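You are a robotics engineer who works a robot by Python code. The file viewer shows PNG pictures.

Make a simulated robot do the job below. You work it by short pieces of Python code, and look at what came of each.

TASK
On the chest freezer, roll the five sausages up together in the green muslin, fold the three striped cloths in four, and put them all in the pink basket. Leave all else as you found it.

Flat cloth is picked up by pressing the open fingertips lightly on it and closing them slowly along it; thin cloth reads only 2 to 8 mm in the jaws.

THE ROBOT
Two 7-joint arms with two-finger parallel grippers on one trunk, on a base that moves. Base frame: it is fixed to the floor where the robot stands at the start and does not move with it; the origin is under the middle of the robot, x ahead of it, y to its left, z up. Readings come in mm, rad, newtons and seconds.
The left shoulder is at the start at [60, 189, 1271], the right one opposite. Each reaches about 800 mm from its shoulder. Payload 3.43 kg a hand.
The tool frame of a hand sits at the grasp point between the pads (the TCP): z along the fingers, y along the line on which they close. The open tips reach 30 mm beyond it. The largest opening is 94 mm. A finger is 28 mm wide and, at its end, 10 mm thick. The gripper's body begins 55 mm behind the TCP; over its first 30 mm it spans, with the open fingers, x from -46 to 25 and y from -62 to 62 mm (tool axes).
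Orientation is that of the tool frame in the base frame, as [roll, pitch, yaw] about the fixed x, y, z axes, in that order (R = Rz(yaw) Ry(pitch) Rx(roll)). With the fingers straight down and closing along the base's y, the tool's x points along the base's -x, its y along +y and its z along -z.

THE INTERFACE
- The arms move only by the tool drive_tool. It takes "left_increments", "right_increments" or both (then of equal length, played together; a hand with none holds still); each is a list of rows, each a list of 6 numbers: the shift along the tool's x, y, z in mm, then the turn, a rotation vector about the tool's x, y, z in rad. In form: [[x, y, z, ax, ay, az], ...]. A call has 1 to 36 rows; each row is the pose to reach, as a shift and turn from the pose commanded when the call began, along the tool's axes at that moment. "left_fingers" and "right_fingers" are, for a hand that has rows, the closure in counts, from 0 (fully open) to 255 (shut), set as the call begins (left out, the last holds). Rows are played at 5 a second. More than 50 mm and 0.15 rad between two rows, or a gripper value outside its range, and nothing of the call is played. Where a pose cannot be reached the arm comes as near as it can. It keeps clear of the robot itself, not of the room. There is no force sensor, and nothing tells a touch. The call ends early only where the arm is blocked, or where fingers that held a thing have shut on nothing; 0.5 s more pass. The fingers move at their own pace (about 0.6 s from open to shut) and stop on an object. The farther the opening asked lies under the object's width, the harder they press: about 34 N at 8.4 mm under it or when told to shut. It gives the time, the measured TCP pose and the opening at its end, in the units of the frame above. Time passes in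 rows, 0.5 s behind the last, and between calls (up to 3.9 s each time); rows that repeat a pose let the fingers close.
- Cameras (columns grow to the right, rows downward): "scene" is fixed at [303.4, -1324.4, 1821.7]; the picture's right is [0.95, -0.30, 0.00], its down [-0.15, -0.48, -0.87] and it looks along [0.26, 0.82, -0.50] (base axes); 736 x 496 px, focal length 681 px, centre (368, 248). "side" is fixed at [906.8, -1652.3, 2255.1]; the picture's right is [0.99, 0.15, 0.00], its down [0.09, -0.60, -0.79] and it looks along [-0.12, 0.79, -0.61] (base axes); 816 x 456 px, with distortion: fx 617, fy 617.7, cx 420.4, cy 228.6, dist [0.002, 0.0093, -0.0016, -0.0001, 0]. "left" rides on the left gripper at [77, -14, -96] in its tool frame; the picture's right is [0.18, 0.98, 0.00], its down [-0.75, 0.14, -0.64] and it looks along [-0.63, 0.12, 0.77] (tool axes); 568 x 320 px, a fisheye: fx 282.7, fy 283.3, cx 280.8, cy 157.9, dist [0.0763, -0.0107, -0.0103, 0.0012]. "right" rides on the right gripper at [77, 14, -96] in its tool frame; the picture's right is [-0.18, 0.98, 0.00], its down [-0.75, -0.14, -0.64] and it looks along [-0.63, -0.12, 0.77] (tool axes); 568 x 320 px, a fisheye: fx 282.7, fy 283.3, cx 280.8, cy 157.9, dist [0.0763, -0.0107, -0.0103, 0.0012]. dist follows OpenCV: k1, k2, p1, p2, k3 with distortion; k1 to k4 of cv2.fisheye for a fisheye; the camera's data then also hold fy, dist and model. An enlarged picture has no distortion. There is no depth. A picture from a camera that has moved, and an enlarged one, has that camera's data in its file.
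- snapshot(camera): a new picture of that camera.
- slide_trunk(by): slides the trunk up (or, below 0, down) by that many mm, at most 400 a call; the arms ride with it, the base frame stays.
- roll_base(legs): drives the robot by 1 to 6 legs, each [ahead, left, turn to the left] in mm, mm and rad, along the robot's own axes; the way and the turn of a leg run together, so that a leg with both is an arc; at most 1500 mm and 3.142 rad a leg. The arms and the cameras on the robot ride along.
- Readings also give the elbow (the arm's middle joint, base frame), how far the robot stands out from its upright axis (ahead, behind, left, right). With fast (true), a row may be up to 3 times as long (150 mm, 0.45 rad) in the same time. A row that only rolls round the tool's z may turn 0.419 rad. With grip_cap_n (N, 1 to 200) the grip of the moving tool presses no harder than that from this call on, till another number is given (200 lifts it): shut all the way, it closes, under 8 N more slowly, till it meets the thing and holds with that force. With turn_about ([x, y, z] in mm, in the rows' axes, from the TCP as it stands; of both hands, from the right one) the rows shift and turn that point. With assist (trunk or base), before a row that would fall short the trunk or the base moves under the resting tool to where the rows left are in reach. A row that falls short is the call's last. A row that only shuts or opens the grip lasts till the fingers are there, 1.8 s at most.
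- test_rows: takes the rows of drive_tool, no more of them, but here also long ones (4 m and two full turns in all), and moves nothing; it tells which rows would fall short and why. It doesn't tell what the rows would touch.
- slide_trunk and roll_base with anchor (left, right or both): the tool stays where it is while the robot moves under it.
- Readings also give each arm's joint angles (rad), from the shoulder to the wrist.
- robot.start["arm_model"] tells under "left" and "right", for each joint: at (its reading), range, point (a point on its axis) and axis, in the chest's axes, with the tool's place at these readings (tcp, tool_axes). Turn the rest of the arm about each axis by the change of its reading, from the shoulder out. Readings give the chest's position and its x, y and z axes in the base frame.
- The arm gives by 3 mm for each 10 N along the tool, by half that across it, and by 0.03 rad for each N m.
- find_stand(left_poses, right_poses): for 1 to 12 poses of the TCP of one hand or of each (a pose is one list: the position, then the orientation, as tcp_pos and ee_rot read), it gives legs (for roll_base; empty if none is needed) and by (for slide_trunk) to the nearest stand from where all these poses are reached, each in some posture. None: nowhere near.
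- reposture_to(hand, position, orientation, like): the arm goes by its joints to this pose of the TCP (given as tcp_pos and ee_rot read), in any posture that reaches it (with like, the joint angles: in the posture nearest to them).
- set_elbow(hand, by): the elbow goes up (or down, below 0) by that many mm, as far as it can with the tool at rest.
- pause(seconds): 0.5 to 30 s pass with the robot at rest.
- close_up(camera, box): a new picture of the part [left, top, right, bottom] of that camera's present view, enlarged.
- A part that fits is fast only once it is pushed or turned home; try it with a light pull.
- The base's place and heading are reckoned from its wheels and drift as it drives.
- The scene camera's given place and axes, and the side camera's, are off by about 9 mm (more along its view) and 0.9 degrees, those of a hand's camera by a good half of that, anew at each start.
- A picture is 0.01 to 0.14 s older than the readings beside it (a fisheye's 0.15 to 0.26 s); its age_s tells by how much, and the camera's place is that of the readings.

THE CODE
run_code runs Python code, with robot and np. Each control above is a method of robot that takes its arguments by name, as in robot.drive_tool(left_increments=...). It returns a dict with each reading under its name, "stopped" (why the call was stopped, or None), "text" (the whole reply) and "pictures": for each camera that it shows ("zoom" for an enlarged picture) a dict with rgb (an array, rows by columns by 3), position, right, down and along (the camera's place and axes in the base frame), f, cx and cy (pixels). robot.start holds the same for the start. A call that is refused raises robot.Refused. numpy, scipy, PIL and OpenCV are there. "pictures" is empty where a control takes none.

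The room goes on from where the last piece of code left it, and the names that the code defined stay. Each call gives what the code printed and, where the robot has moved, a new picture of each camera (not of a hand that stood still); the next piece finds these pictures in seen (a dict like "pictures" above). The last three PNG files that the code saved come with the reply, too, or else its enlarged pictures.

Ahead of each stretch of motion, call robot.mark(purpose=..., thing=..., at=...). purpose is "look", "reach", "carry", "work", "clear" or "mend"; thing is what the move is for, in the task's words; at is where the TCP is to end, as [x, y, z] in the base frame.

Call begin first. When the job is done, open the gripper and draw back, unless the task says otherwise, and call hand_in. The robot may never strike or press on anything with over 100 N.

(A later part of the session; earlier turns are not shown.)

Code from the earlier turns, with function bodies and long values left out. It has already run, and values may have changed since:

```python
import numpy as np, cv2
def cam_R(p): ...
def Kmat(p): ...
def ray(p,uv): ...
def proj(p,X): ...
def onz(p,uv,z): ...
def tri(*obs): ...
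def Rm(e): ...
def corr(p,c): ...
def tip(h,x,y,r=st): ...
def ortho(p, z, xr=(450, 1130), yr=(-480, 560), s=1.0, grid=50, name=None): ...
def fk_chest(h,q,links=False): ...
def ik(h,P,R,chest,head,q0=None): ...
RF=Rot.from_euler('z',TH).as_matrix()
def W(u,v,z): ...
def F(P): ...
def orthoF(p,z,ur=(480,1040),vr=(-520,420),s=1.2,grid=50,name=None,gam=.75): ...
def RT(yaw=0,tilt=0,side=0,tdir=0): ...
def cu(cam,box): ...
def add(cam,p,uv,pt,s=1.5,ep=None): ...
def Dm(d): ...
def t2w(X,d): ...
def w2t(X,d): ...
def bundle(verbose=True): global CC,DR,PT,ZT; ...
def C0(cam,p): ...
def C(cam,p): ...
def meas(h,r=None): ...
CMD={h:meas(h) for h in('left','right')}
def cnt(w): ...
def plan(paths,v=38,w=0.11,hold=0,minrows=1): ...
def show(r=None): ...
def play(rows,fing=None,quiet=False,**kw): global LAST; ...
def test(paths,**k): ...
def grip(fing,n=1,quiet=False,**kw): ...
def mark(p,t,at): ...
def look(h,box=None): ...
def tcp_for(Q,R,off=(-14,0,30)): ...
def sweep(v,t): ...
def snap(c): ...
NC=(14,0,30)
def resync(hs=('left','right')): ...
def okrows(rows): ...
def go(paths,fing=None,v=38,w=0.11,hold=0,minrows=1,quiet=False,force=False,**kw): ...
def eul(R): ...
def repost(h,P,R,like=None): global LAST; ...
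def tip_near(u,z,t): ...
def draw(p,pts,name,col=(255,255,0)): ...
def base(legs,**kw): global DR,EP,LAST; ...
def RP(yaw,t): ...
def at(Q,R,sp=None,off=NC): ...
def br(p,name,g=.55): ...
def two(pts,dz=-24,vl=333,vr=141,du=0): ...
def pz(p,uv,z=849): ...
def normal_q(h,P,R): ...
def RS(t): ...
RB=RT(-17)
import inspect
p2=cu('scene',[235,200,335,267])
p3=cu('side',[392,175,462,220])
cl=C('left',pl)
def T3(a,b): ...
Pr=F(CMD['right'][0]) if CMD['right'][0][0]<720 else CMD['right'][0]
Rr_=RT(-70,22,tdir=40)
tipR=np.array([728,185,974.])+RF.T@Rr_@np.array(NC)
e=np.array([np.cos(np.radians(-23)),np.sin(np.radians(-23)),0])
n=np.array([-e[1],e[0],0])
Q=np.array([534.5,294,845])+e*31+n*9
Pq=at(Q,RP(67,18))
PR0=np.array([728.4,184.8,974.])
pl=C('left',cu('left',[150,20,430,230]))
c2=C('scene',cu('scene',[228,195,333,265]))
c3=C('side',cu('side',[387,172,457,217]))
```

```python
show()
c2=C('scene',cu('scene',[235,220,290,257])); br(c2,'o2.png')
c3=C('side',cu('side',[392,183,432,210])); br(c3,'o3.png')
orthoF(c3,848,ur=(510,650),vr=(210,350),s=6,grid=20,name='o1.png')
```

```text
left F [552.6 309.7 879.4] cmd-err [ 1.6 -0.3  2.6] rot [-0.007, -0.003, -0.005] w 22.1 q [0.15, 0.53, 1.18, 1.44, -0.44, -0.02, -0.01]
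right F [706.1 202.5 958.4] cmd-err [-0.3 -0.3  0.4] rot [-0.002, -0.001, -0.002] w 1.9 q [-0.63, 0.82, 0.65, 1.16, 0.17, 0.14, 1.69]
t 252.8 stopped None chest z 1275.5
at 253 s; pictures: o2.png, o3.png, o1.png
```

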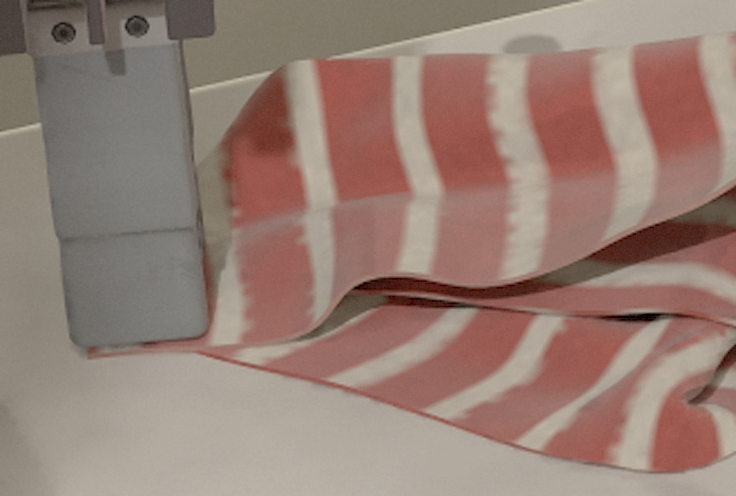

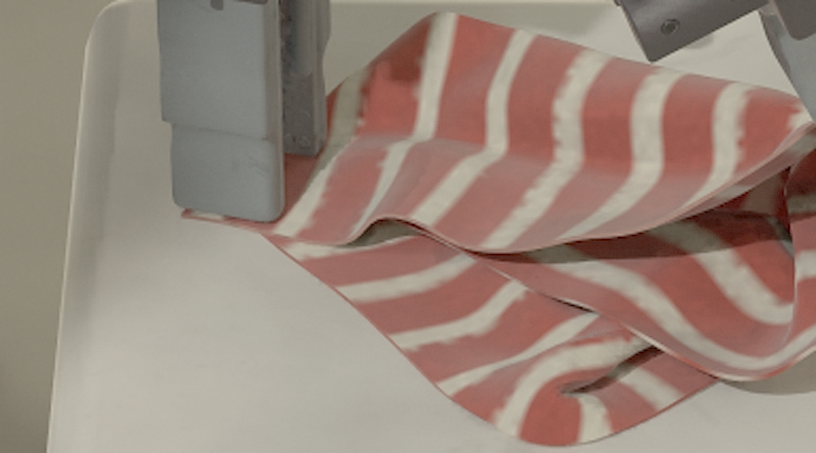

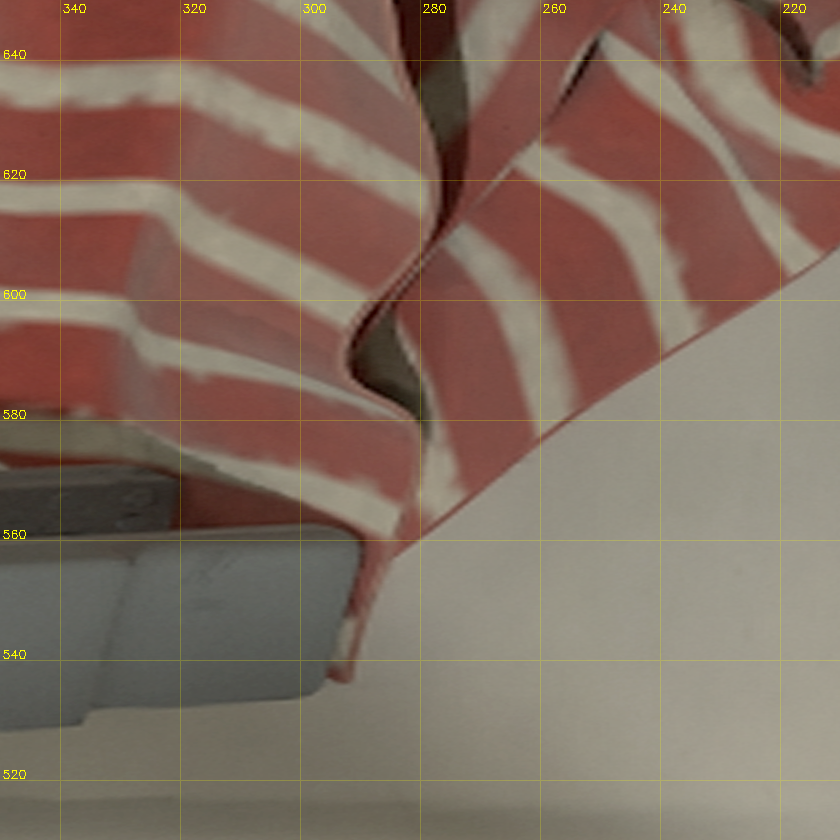

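```python
RD=RT(43)
mark('mend','red striped cloth',[586,190,877])
pth=[(np.array([551,310,903.]),RB,14),(np.array([580,255,903.]),RT(25)),(np.array([594,245,890.]),RD),(np.array([594,245,877.]),RD,9),(np.array([586,190,877.]),RD,15)]
go({'left':pth})
c2=C('scene',cu('scene',[228,200,333,270])); br(c2,'o2.png')
c3=C('side',cu('side',[387,177,457,222])); br(c3,'o3.png')
orthoF(c3,848,ur=(510,690),vr=(170,350),s=5,grid=20,name='o1.png')
```

```text
Traceback (most recent call last):
  File "code102", line 4, in <module>
    go({'left':pth})
    ~~^^^^^^^^^^^^^^
  File "code37", line 14, in go
    if not ok and not force: raise RuntimeError('not played: '+txt)
                             ^^^^^^^^^^^^^^^^^^^^^^^^^^^^^^^^^^^^^^
RuntimeError: not played: left hand would fall short: row 18 (row 18: the arm would meet the other arm; short by 6.0 mm and 0.0 rad; no clear posture reaches the last pose from here; it does with the base 100.0 mm ahead and 0.0 to the left; it does with the tool turned by [-0.157, -0.209, 0.0] rad about the base axes; with assist the robot looks for a place from which the rows are in reach)
at 253 s; pictures: scene, side
```

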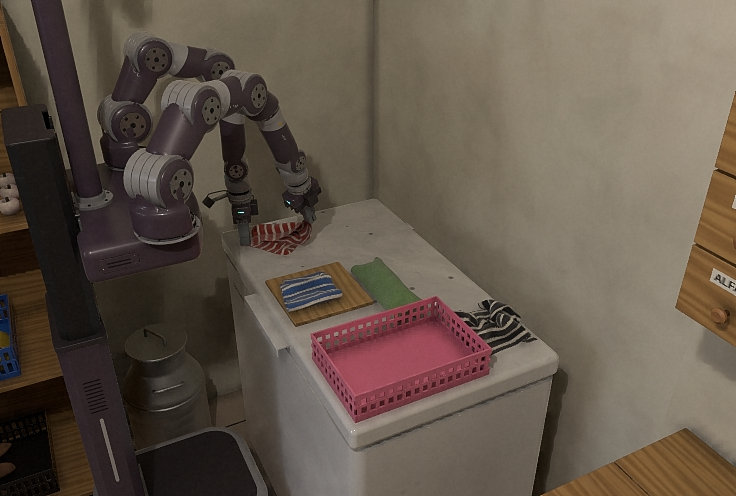

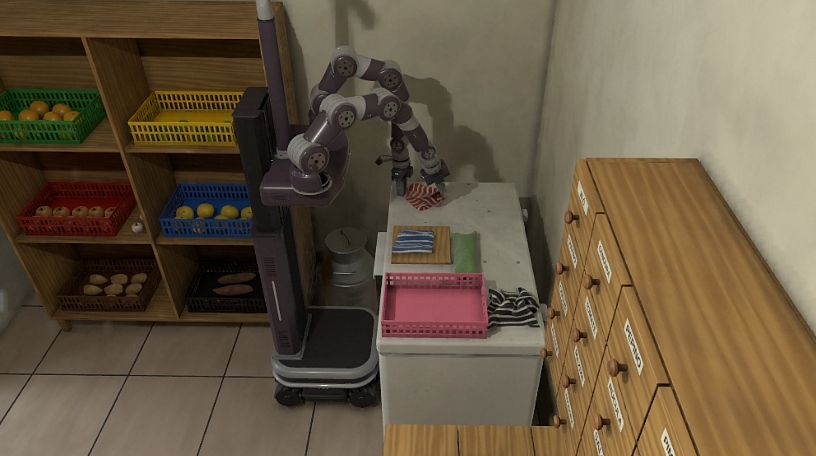

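```python
tipR=PR0+[-22,18,-16]+RF.T@Rr_@np.array(NC); print(tipR)
for Rn in [RT(-70,8,tdir=40),RT(-70,0),RT(-55,5,tdir=40)]:
    pr_=at(tipR,Rn)
    pth=[(np.array([551,310,903.]),RB,14),(np.array([580,255,903.]),RT(25)),(np.array([594,245,890.]),RD),(np.array([594,245,877.]),RD,9),(np.array([580,192,877.]),RD,15)]
    test({'left':pth,'right':[pr_]*5})
```

```text
[710. 223. 932.]
19 rows: left hand would fall short: row 19 (row 19: the arm would meet the other arm; short by 7.0 mm and 0.0 rad; another posture of the arm reaches the last pose; with assist the robot looks for a place from which the rows are in reach)
20 rows: left hand would fall short: row 20 (row 20: the arm would meet the other arm; short by 7.0 mm and 0.0 rad; another posture of the arm reaches the last pose; with assist the robot looks for a place from which the rows are in reach)
20 rows: left hand would fall short: row 20 (row 20: the arm would meet the other arm; short by 7.0 mm and 0.0 rad; another posture of the arm reaches the last pose; with assist the robot looks for a place from which the rows are in reach)
at 253 s; pictures: scene, side
```

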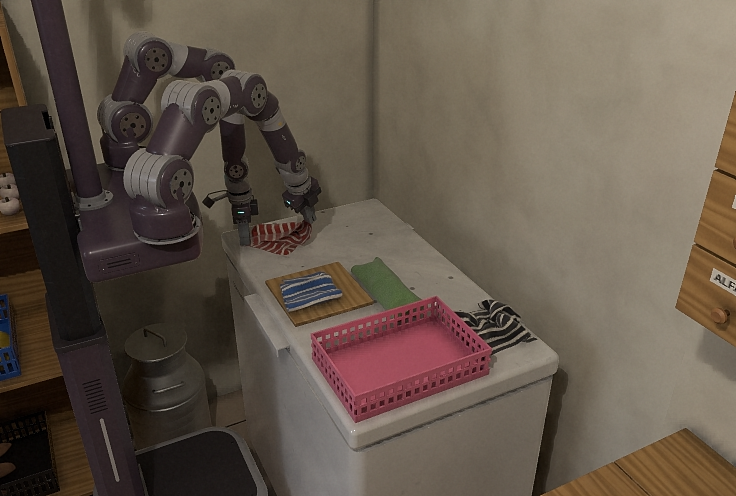

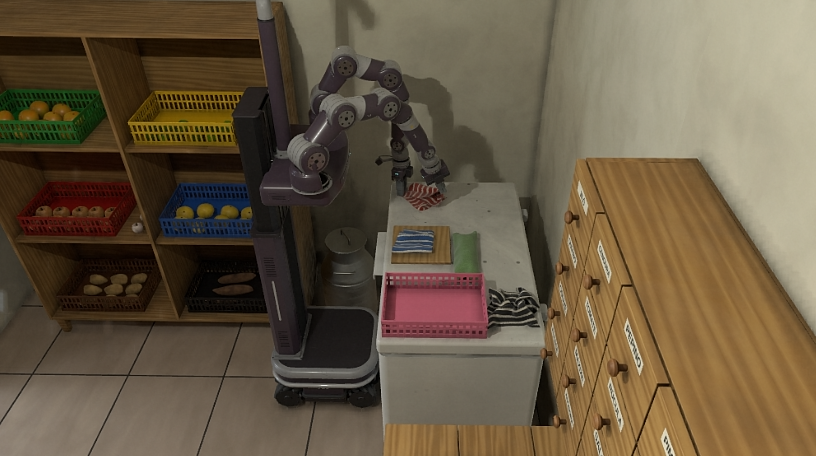

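```python
for end,Re in [((572,204),RD),((574,198),RT(43,-6,tdir=43)),((570,200),RD),((574,196),RT(43,6,tdir=-90))]:
    pth=[(np.array([551,310,903.]),RB,14),(np.array([580,255,903.]),RT(25)),(np.array([594,245,890.]),RD),(np.array([594,245,877.]),RD,9),(np.array([*end,877.]),Re,15)]
    test({'left':pth})
```

```text
18 rows: every row is in reach
18 rows: every row is in reach
18 rows: every row is in reach
18 rows: every row is in reach
at 253 s; pictures: scene, side
```

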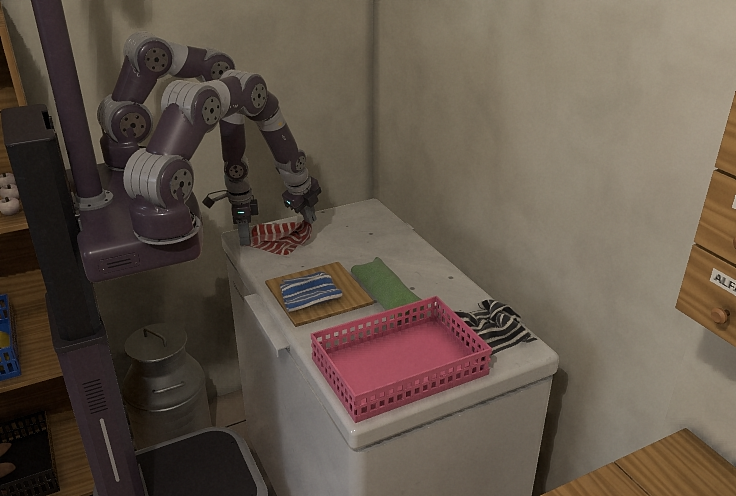

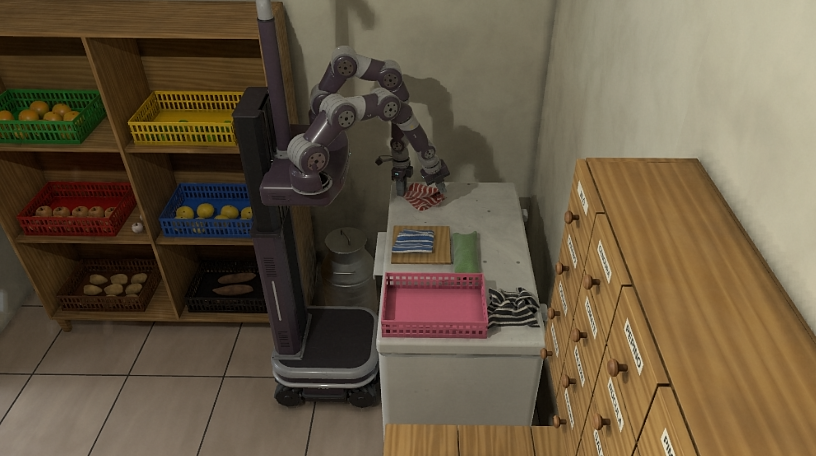

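```python
mark('mend','red striped cloth',[571,200,877])
pth=[(np.array([551,310,903.]),RB,14),(np.array([580,255,903.]),RT(25)),(np.array([594,245,890.]),RD),(np.array([594,245,877.]),RD,9),(np.array([571,200,877.]),RD,15)]
go({'left':pth})
c2=C('scene',cu('scene',[228,200,333,270])); br(c2,'o2.png')
c3=C('side',cu('side',[387,177,457,222])); br(c3,'o3.png')
orthoF(c3,848,ur=(510,690),vr=(170,350),s=5,grid=20,name='o1.png')
```

```text
left F [571.6 200.4 879.4] cmd-err [0.6 0.4 2.4] rot [0.0, -0.003, -0.0] w 22.1 q [-0.25, 0.69, 0.93, 1.53, 0.15, -0.01, 0.85]
right F [704.5 202.5 957.3] cmd-err [-1.9 -0.3 -0.7] rot [-0.005, 0.005, 0.0] w 1.9 q [-0.63, 0.82, 0.65, 1.16, 0.17, 0.14, 1.68]
t 257.0 stopped None chest z 1275.5
at 257 s; pictures: scene, left, side, o2.png, o3.png, o1.png
```

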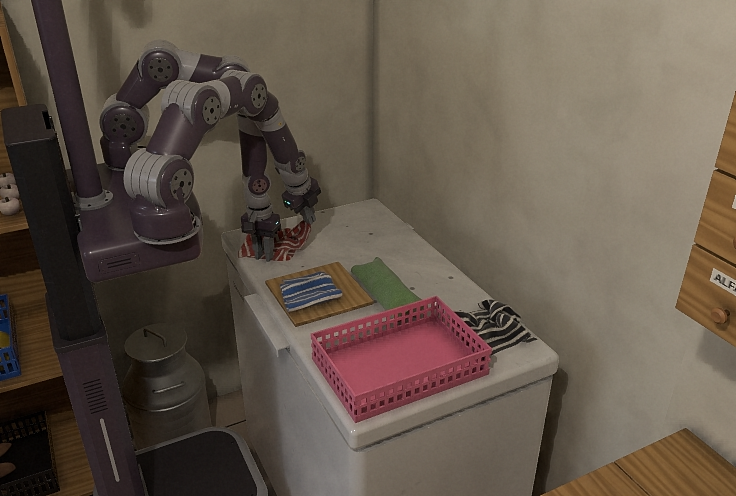

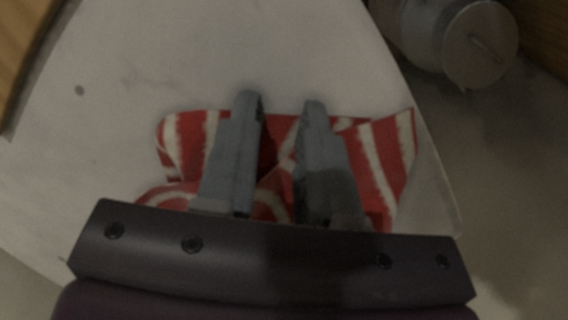

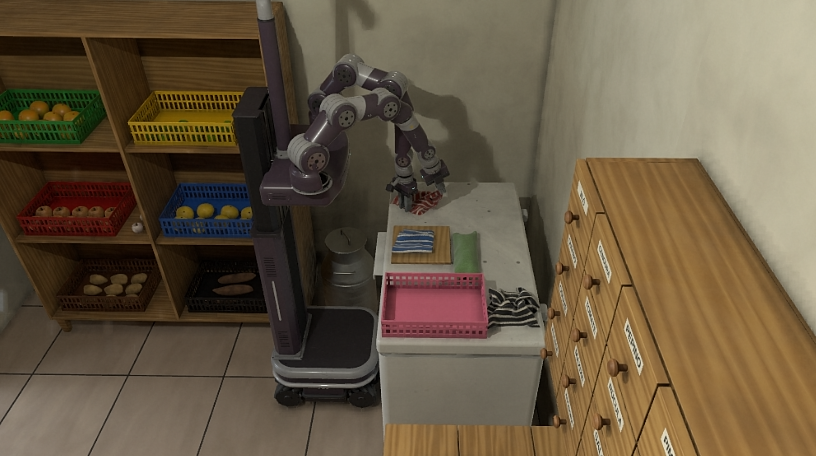

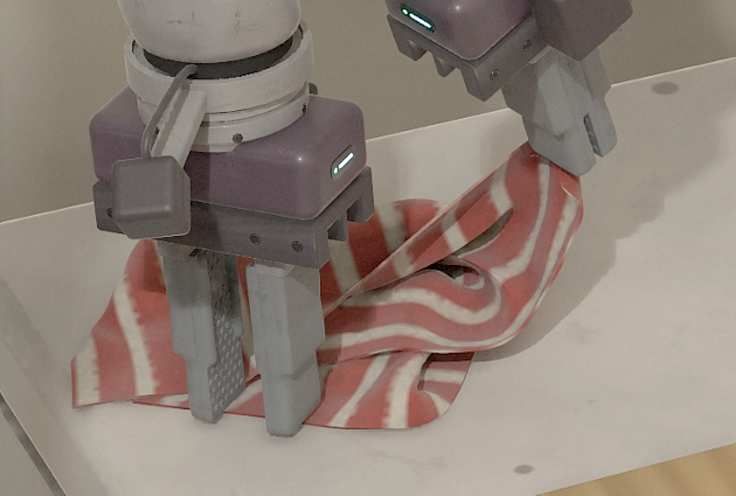

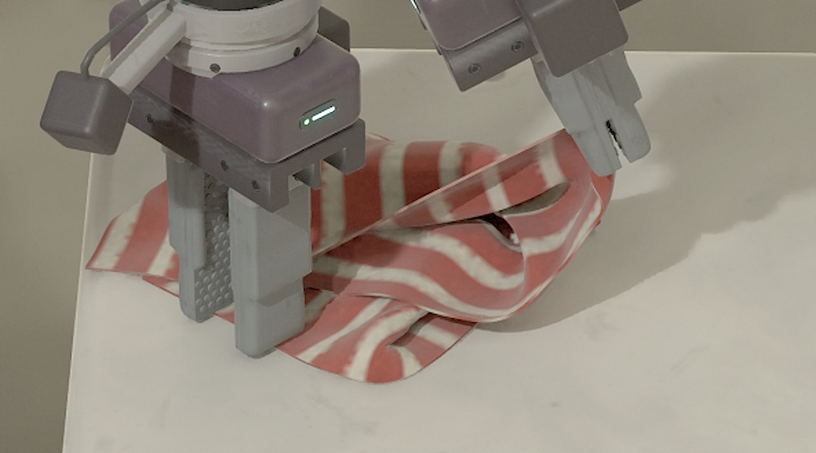

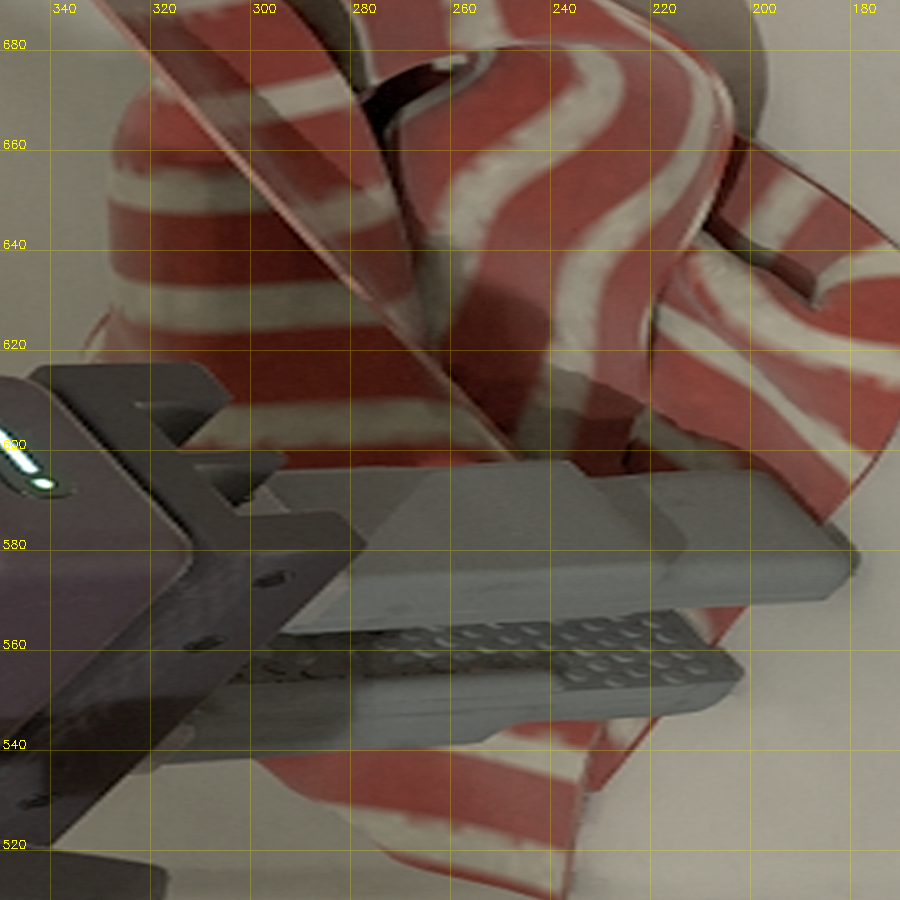

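```python
RD2=RT(25)
mark('mend','red striped cloth',[546,228,905])
go({'left':[(np.array([571,200,900.]),RD,12)]},quiet=True)
go({'left':[(np.array([546,228,912.]),RD2)]},fing={'left':50})
c2=C('scene',cu('scene',[228,215,313,272])); br(c2,'o2.png')
c3=C('side',cu('side',[387,185,442,220])); br(c3,'o3.png')
pl=C('left',cu('left',[150,0,430,230])); 
orthoF(pl,849,ur=(490,650),vr=(150,310),s=5,grid=20,name='o1.png')
```

```text
left F [546.1 227.9 912.3] cmd-err [ 0.1 -0.1  0.3] rot [0.0, 0.003, 0.0] w 50.2 q [-0.17, 0.38, 1.18, 1.55, 0.02, 0.03, 0.59]
right F [706.5 202.7 958.2] cmd-err [ 0.1 -0.1  0.2] rot [-0.001, 0.001, -0.002] w 1.9 q [-0.63, 0.82, 0.61, 1.19, 0.18, 0.13, 1.68]
t 259.5 stopped None chest z 1272.8
at 259 s; pictures: scene, left, side, o2.png, o3.png, o1.png
```

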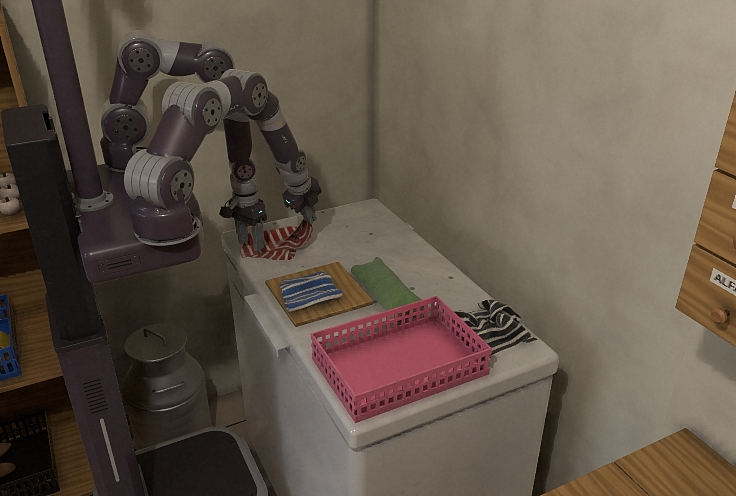

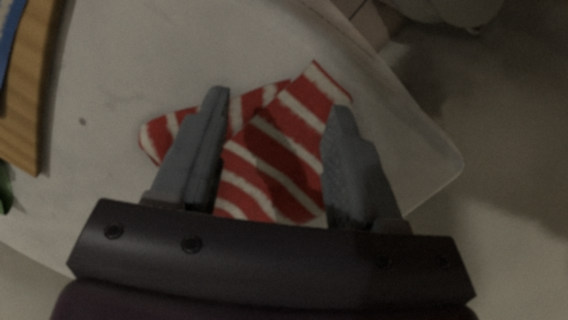

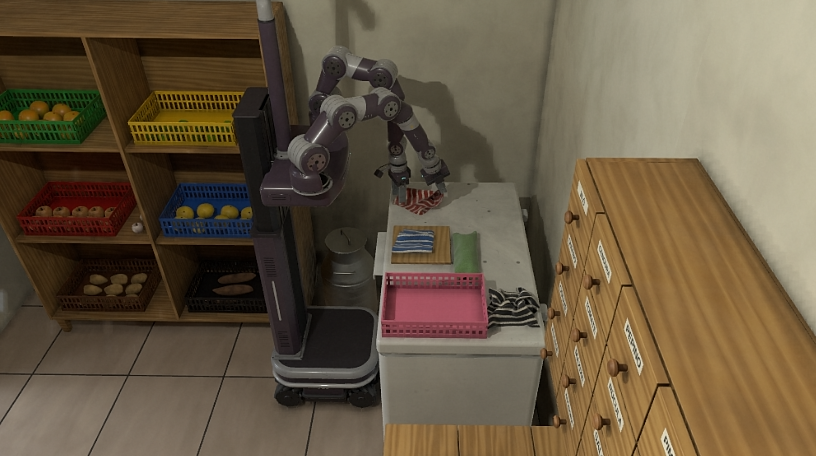

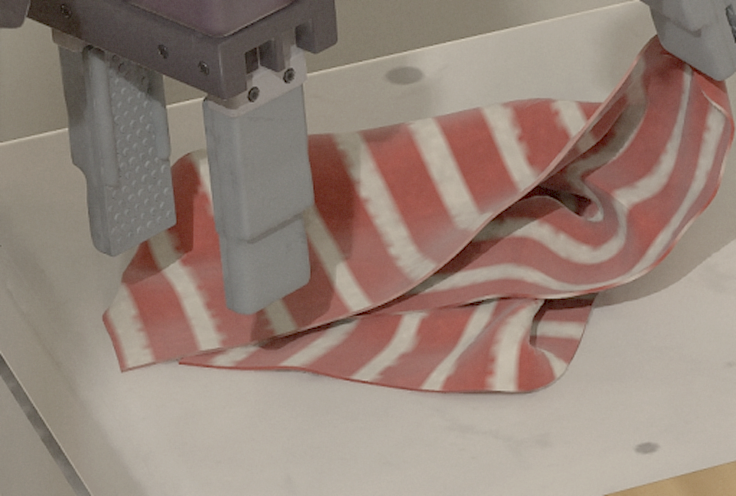

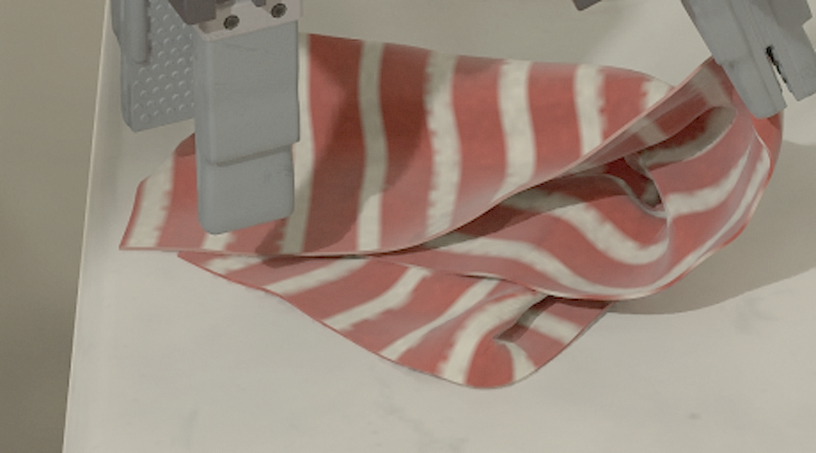

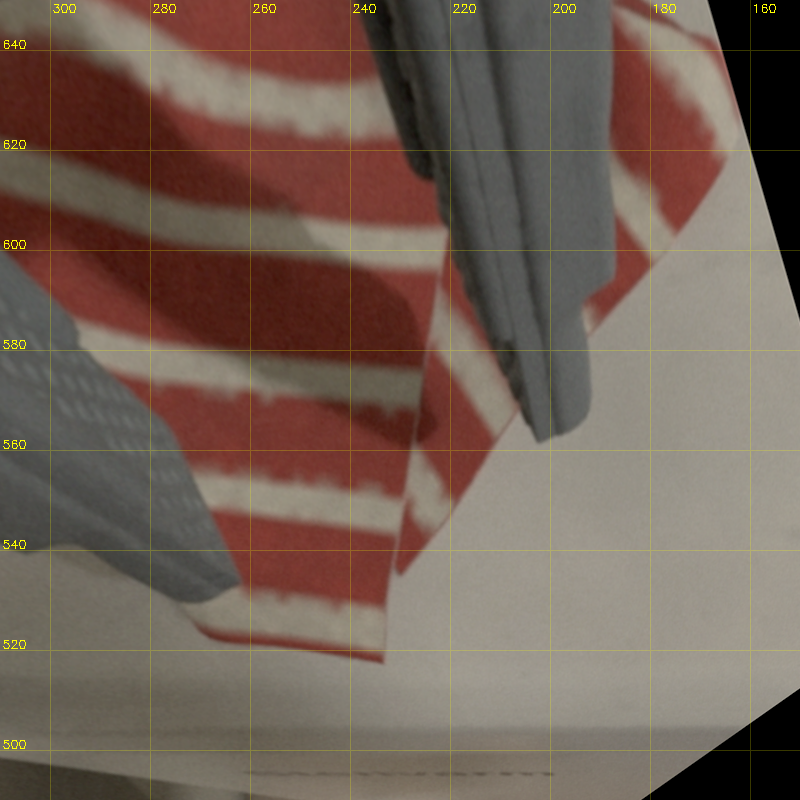

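```python
print('B',T3((c2,(121,371)),(c3,(120,248))),'D',T3((c2,(179,363)),(c3,(178,254))))
a=np.array([-np.sin(np.radians(25)),np.cos(np.radians(25)),0])
Pc=np.array([535.5,255,0])-a*27.5
mark('mend','red striped cloth',Pc+[32,20,877])
go({'left':[(Pc+[0,0,888],RD2,14),(Pc+[0,0,876.5],RD2,8)]},fing={'left':45},quiet=True)
PR1=PR0+[-22,18,-16]+[20,10,0]
go({'left':[(Pc+[32,20,876.5],RD2,14)],'right':[(PR1,Rr_,14)]},quiet=True)
grip({'left':94},grip_cap_n=25)
c2=C('scene',cu('scene',[228,205,328,272])); br(c2,'o2.png')
c3=C('side',cu('side',[387,180,452,220])); br(c3,'o3.png')
pl=C('left',cu('left',[130,0,450,230])); 
orthoF(pl,849,ur=(500,680),vr=(150,330),s=5,grid=20,name='o1.png')
```

```text
B (array([518.6, 235.4, 846.7]), [0.0, 0.0]) D (array([536.5, 231.8, 846.9]), [0.2, 0.2])
left F [579.8 249.8 879. ] cmd-err [ 0.6 -0.3  2.5] rot [0.002, 0.004, 0.002] w 93.4 q [-0.08, 0.53, 1.19, 1.32, -0.02, 0.1, 0.54]
right F [725.9 212.4 958.5] cmd-err [-0.5 -0.4  0.5] rot [-0.001, -0.0, -0.001] w 1.9 q [-0.62, 0.9, 0.55, 1.11, 0.14, 0.2, 1.71]
t 262.9 stopped None chest z 1272.8
at 263 s; pictures: scene, right, left, side, o2.png, o3.png, o1.png
```

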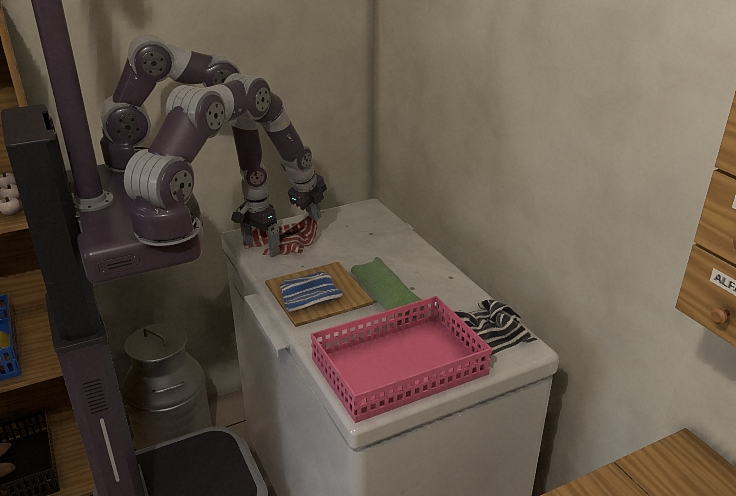

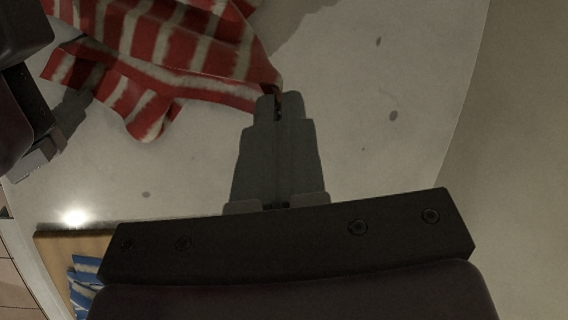

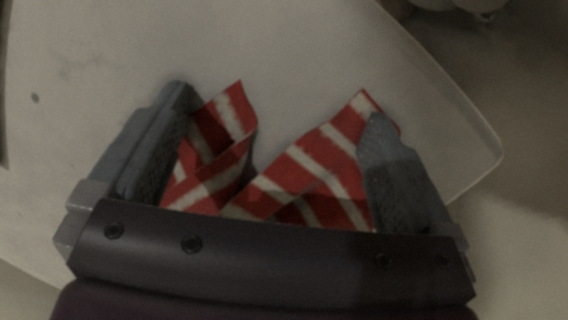

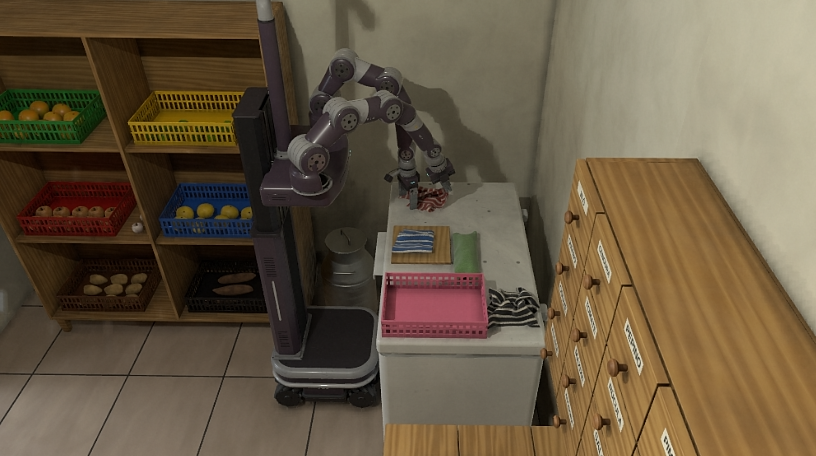

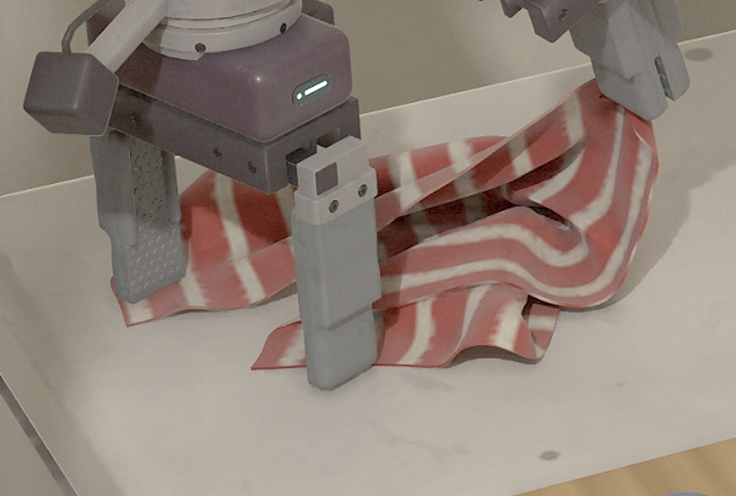

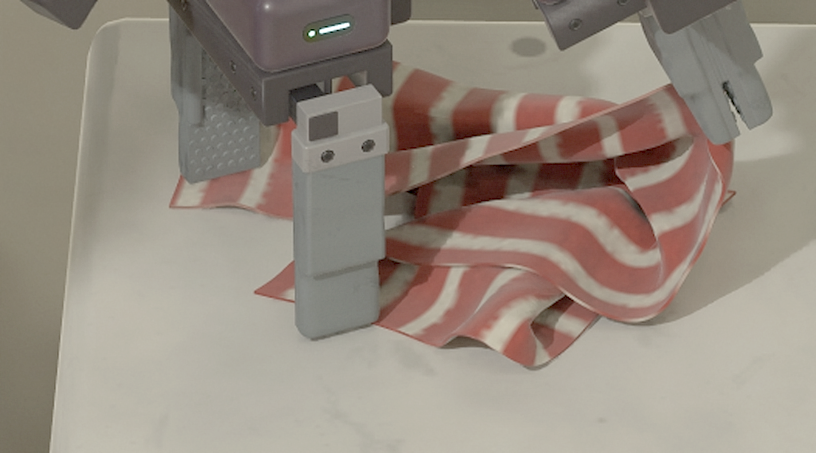

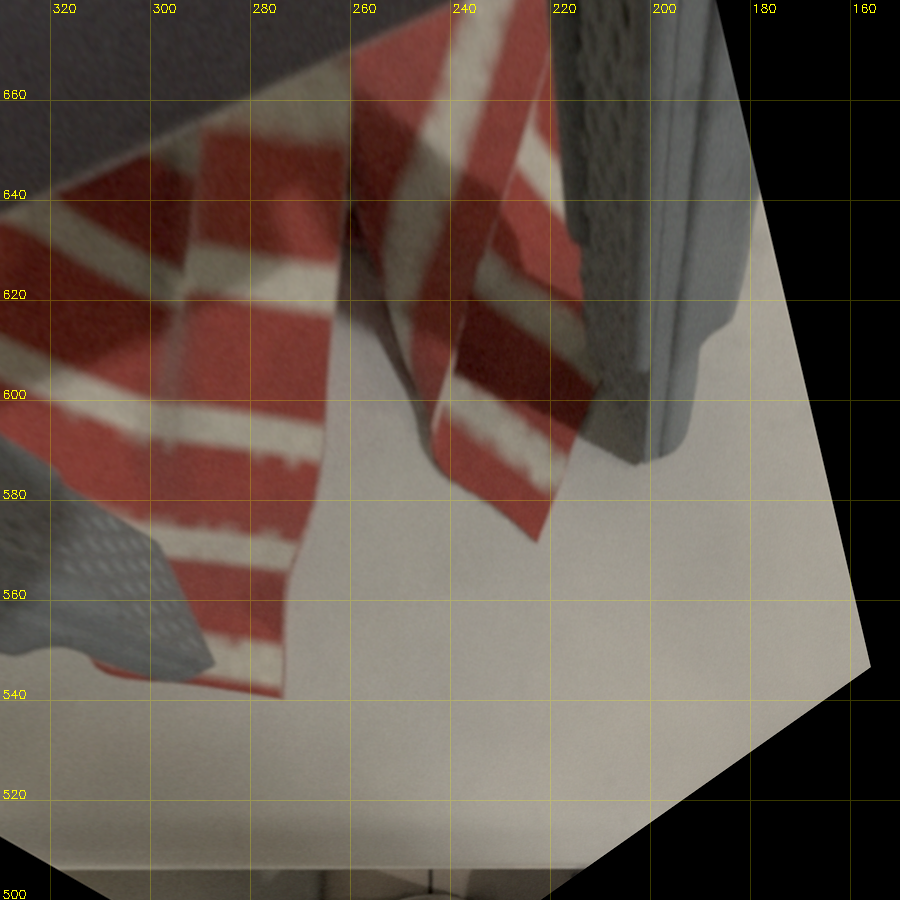

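```python
yb=81.; e=np.array([np.cos(np.radians(yb-90)),np.sin(np.radians(yb-90)),0]); n=np.array([-e[1],e[0],0])
B0=np.array([540.5,274,0]); Q=B0+e*30+n*9+[0,0,845]; RB2=RP(yb,18)
mark('reach','red striped cloth',at(Q,RB2)[0])
go({'left':[(Pc+[32,20,902],RD2,14)]},quiet=True)
go({'left':[at(Q+[0,0,38],RP(60,12)),at(Q+[0,0,24],RB2)]},fing={'left':35})
c2=C('scene',cu('scene',[228,205,328,272])); br(c2,'o2.png')
pl=C('left',cu('left',[150,0,430,230])); br(pl,'o3.png')
orthoF(pl,849,ur=(510,650),vr=(210,350),s=6,grid=20,name='o1.png')
```

```text
left F [571.9 281.9 901.7] cmd-err [-0.3 -0.3 -0.2] rot [-0.001, -0.003, 0.003] w 34.9 q [-0.19, 0.25, 1.61, 1.06, -0.95, 0.39, 2.52]
right F [726.1 212.6 958.5] cmd-err [-0.3 -0.2  0.5] rot [-0.002, 0.001, -0.002] w 1.9 q [-0.62, 0.92, 0.54, 1.11, 0.14, 0.19, 1.71]
t 267.0 stopped None chest z 1276.7
at 267 s; pictures: scene, left, side, o2.png, o3.png, o1.png
```

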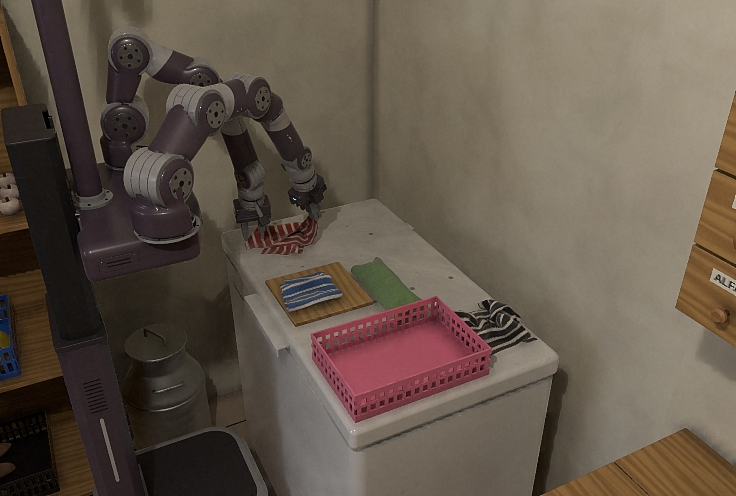

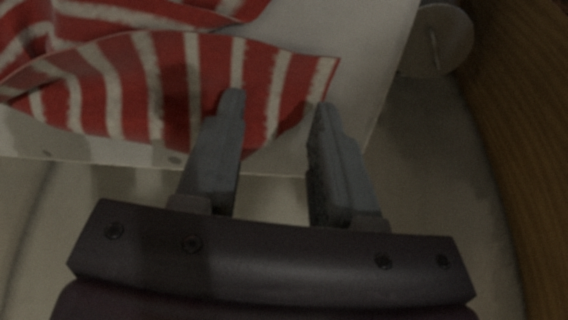

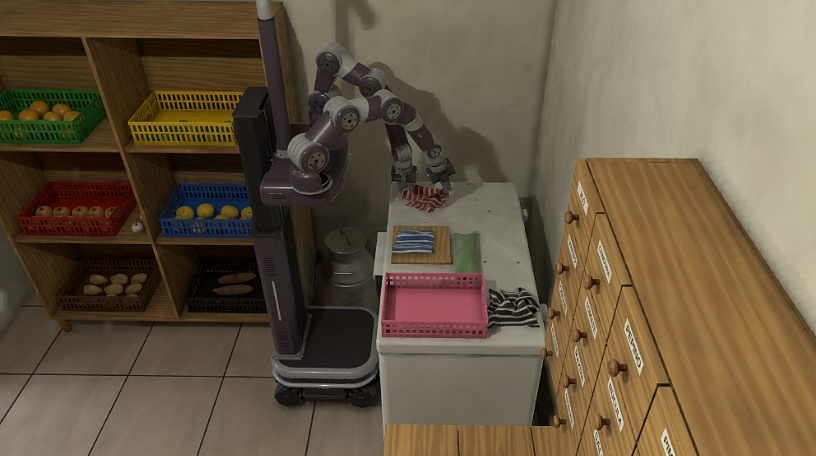

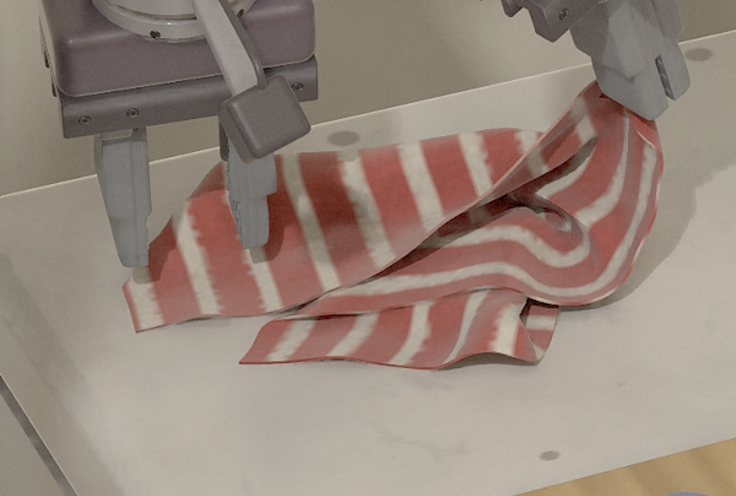

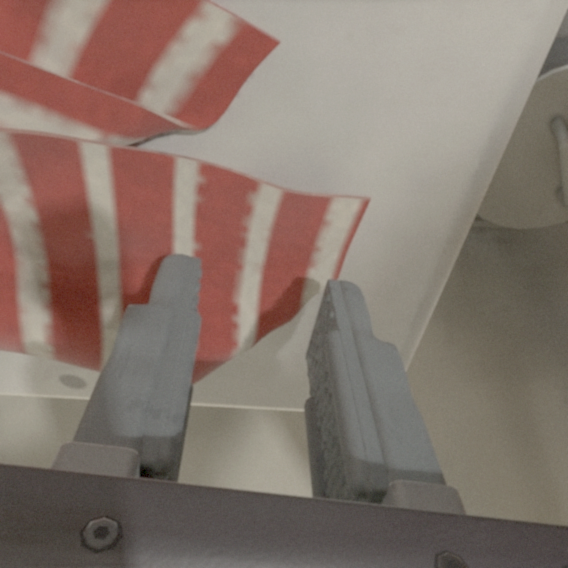

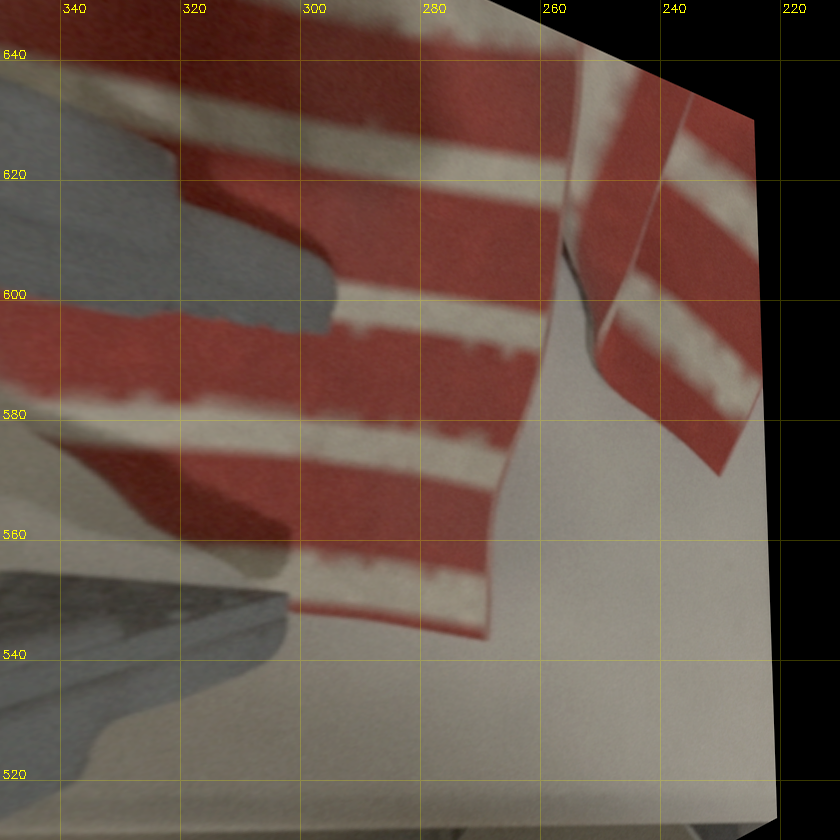

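```python
yb=80.; e=np.array([np.cos(np.radians(yb-90)),np.sin(np.radians(yb-90)),0]); n=np.array([-e[1],e[0],0])
B0=np.array([543.5,269,0]); Q=B0+e*30+n*9.5+[0,0,844.5]; RB2=RP(yb,18)
mark('reach','red striped cloth',at(Q,RB2)[0])
go({'left':[at(Q+[0,0,10],RB2,14),at(Q,RB2,7)]})
go({'left':[at(Q,RB2)]},fing={'left':0},grip_cap_n=14,hold=4)
c2=C('scene',cu('scene',[228,205,328,272])); br(c2,'o2.png')
pl=C('left',cu('left',[170,10,400,190])); br(pl,'o3.png')
```

```text
left F [575.9 276.4 881.8] cmd-err [ 0.5 -0.7  4.4] rot [-0.002, 0.002, 0.001] w 34.9 q [-0.2, 0.37, 1.52, 1.06, -1.03, 0.37, 2.6]
right F [725.8 212.4 958.3] cmd-err [-0.6 -0.4  0.3] rot [-0.002, 0.001, -0.002] w 1.9 q [-0.62, 0.91, 0.52, 1.13, 0.14, 0.2, 1.71]
t 268.3 stopped None chest z 1272.3
left F [576.3 276.2 881.7] cmd-err [ 0.9 -0.9  4.3] rot [-0.003, 0.002, -0.003] w 2.2 q [-0.2, 0.37, 1.52, 1.06, -1.02, 0.37, 2.59]
right F [725.9 212.4 958.6] cmd-err [-0.5 -0.4  0.6] rot [-0.001, 0.001, -0.0] w 1.9 q [-0.62, 0.91, 0.52, 1.13, 0.14, 0.2, 1.71]
t 271.4 stopped None chest z 1272.1
at 271 s; pictures: scene, left, side, o2.png, o3.png
```

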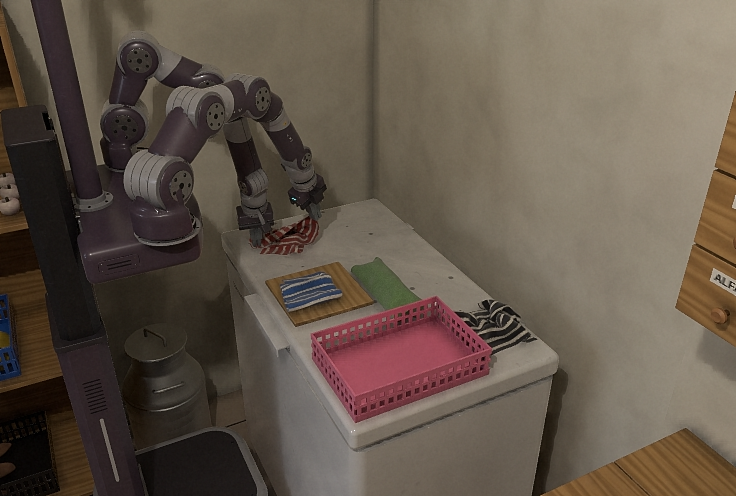

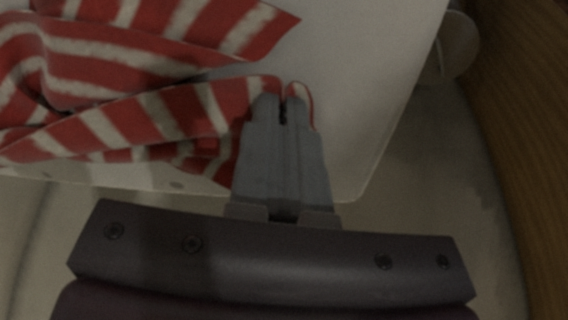

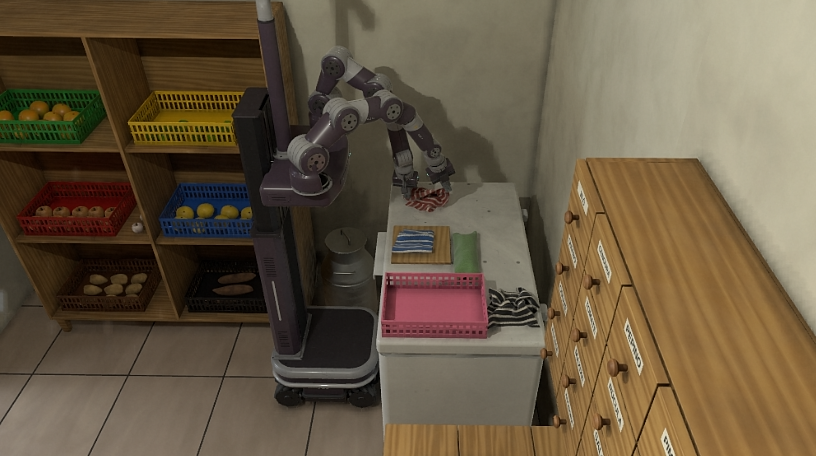

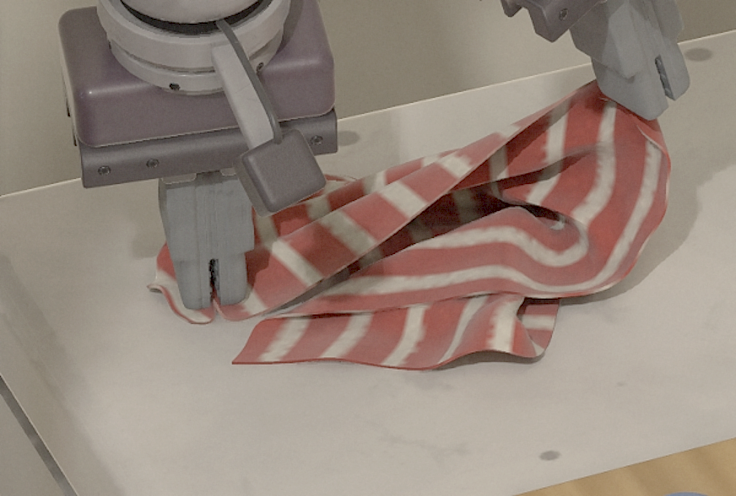

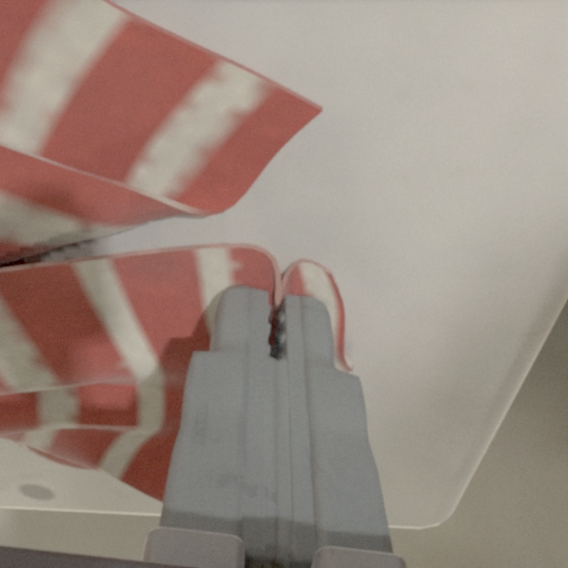

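```python
def pair(c,phi,L,dz,RLf,RRt,sp=None):
    d=np.array([np.cos(np.radians(phi)),np.sin(np.radians(phi)),0])*L/2
    c=np.array(c,float)
    return at(c+d-[0,0,dz/2],RLf,sp),at(c-d+[0,0,dz/2],RRt,sp)
wp=[pair((650,252,925),163,162,55,RP(72,16),RT(-66,20,tdir=38),25),
    pair((636,246,1000),140,168,22,RP(50,12),RT(-46,16,tdir=30),32),
    pair((595,238,1090),112,172,4,RP(22,8),RT(-20,10,tdir=15),32),
    pair((556,234,1150),90,174,0,RP(0,5),RP(0,5),28)]
paths={'left':[w[0] for w in wp],'right':[w[1] for w in wp]}
test(paths)
```

```text
15 rows: every row is in reach
at 271 s; pictures: scene, side
```

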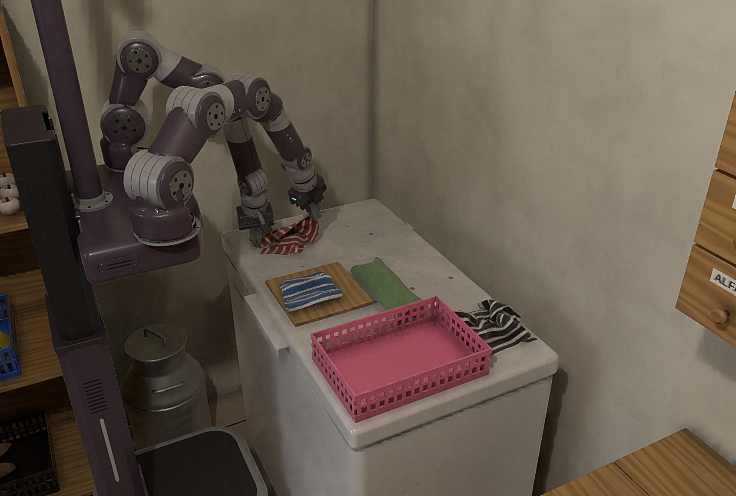

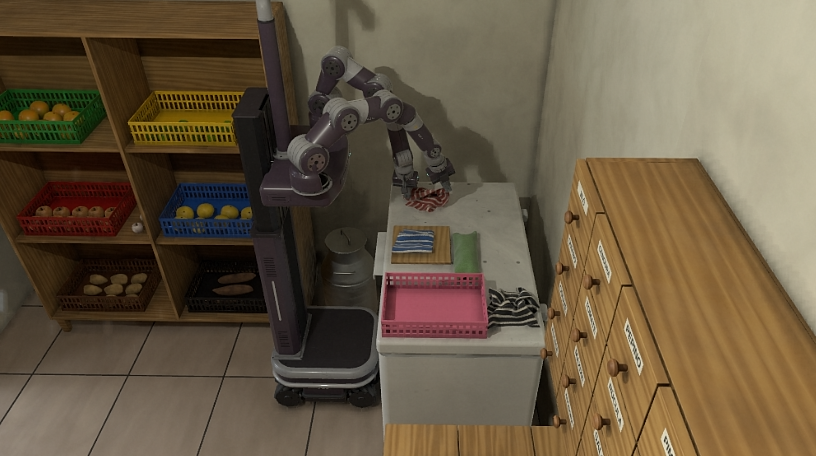

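```python
mark('work','red striped cloth',wp[-1][0][0])
go(paths,grip_cap_n=28,w=0.09)
c2=C('scene',cu('scene',[190,110,370,270])); br(c2,'o2.png')
c3=C('side',cu('side',[350,100,490,225])); br(c3,'o3.png')
```

```text
left F [ 568.1  321.4 1181.4] cmd-err [0.8 0.4 0.3] rot [-0.004, 0.0, 0.001] w 1.9 q [0.19, 0.24, -0.2, 2.48, 0.04, 0.53, -0.22]
right F [ 566.9  146.7 1181.3] cmd-err [-0.4 -0.3  0.2] rot [-0.001, 0.002, -0.004] w 1.9 q [-0.77, 0.08, 0.56, 1.65, -0.08, 0.78, 0.83]
t 275.5 stopped None chest z 1275.5
at 276 s; pictures: scene, right, left, side, o2.png, o3.png
```

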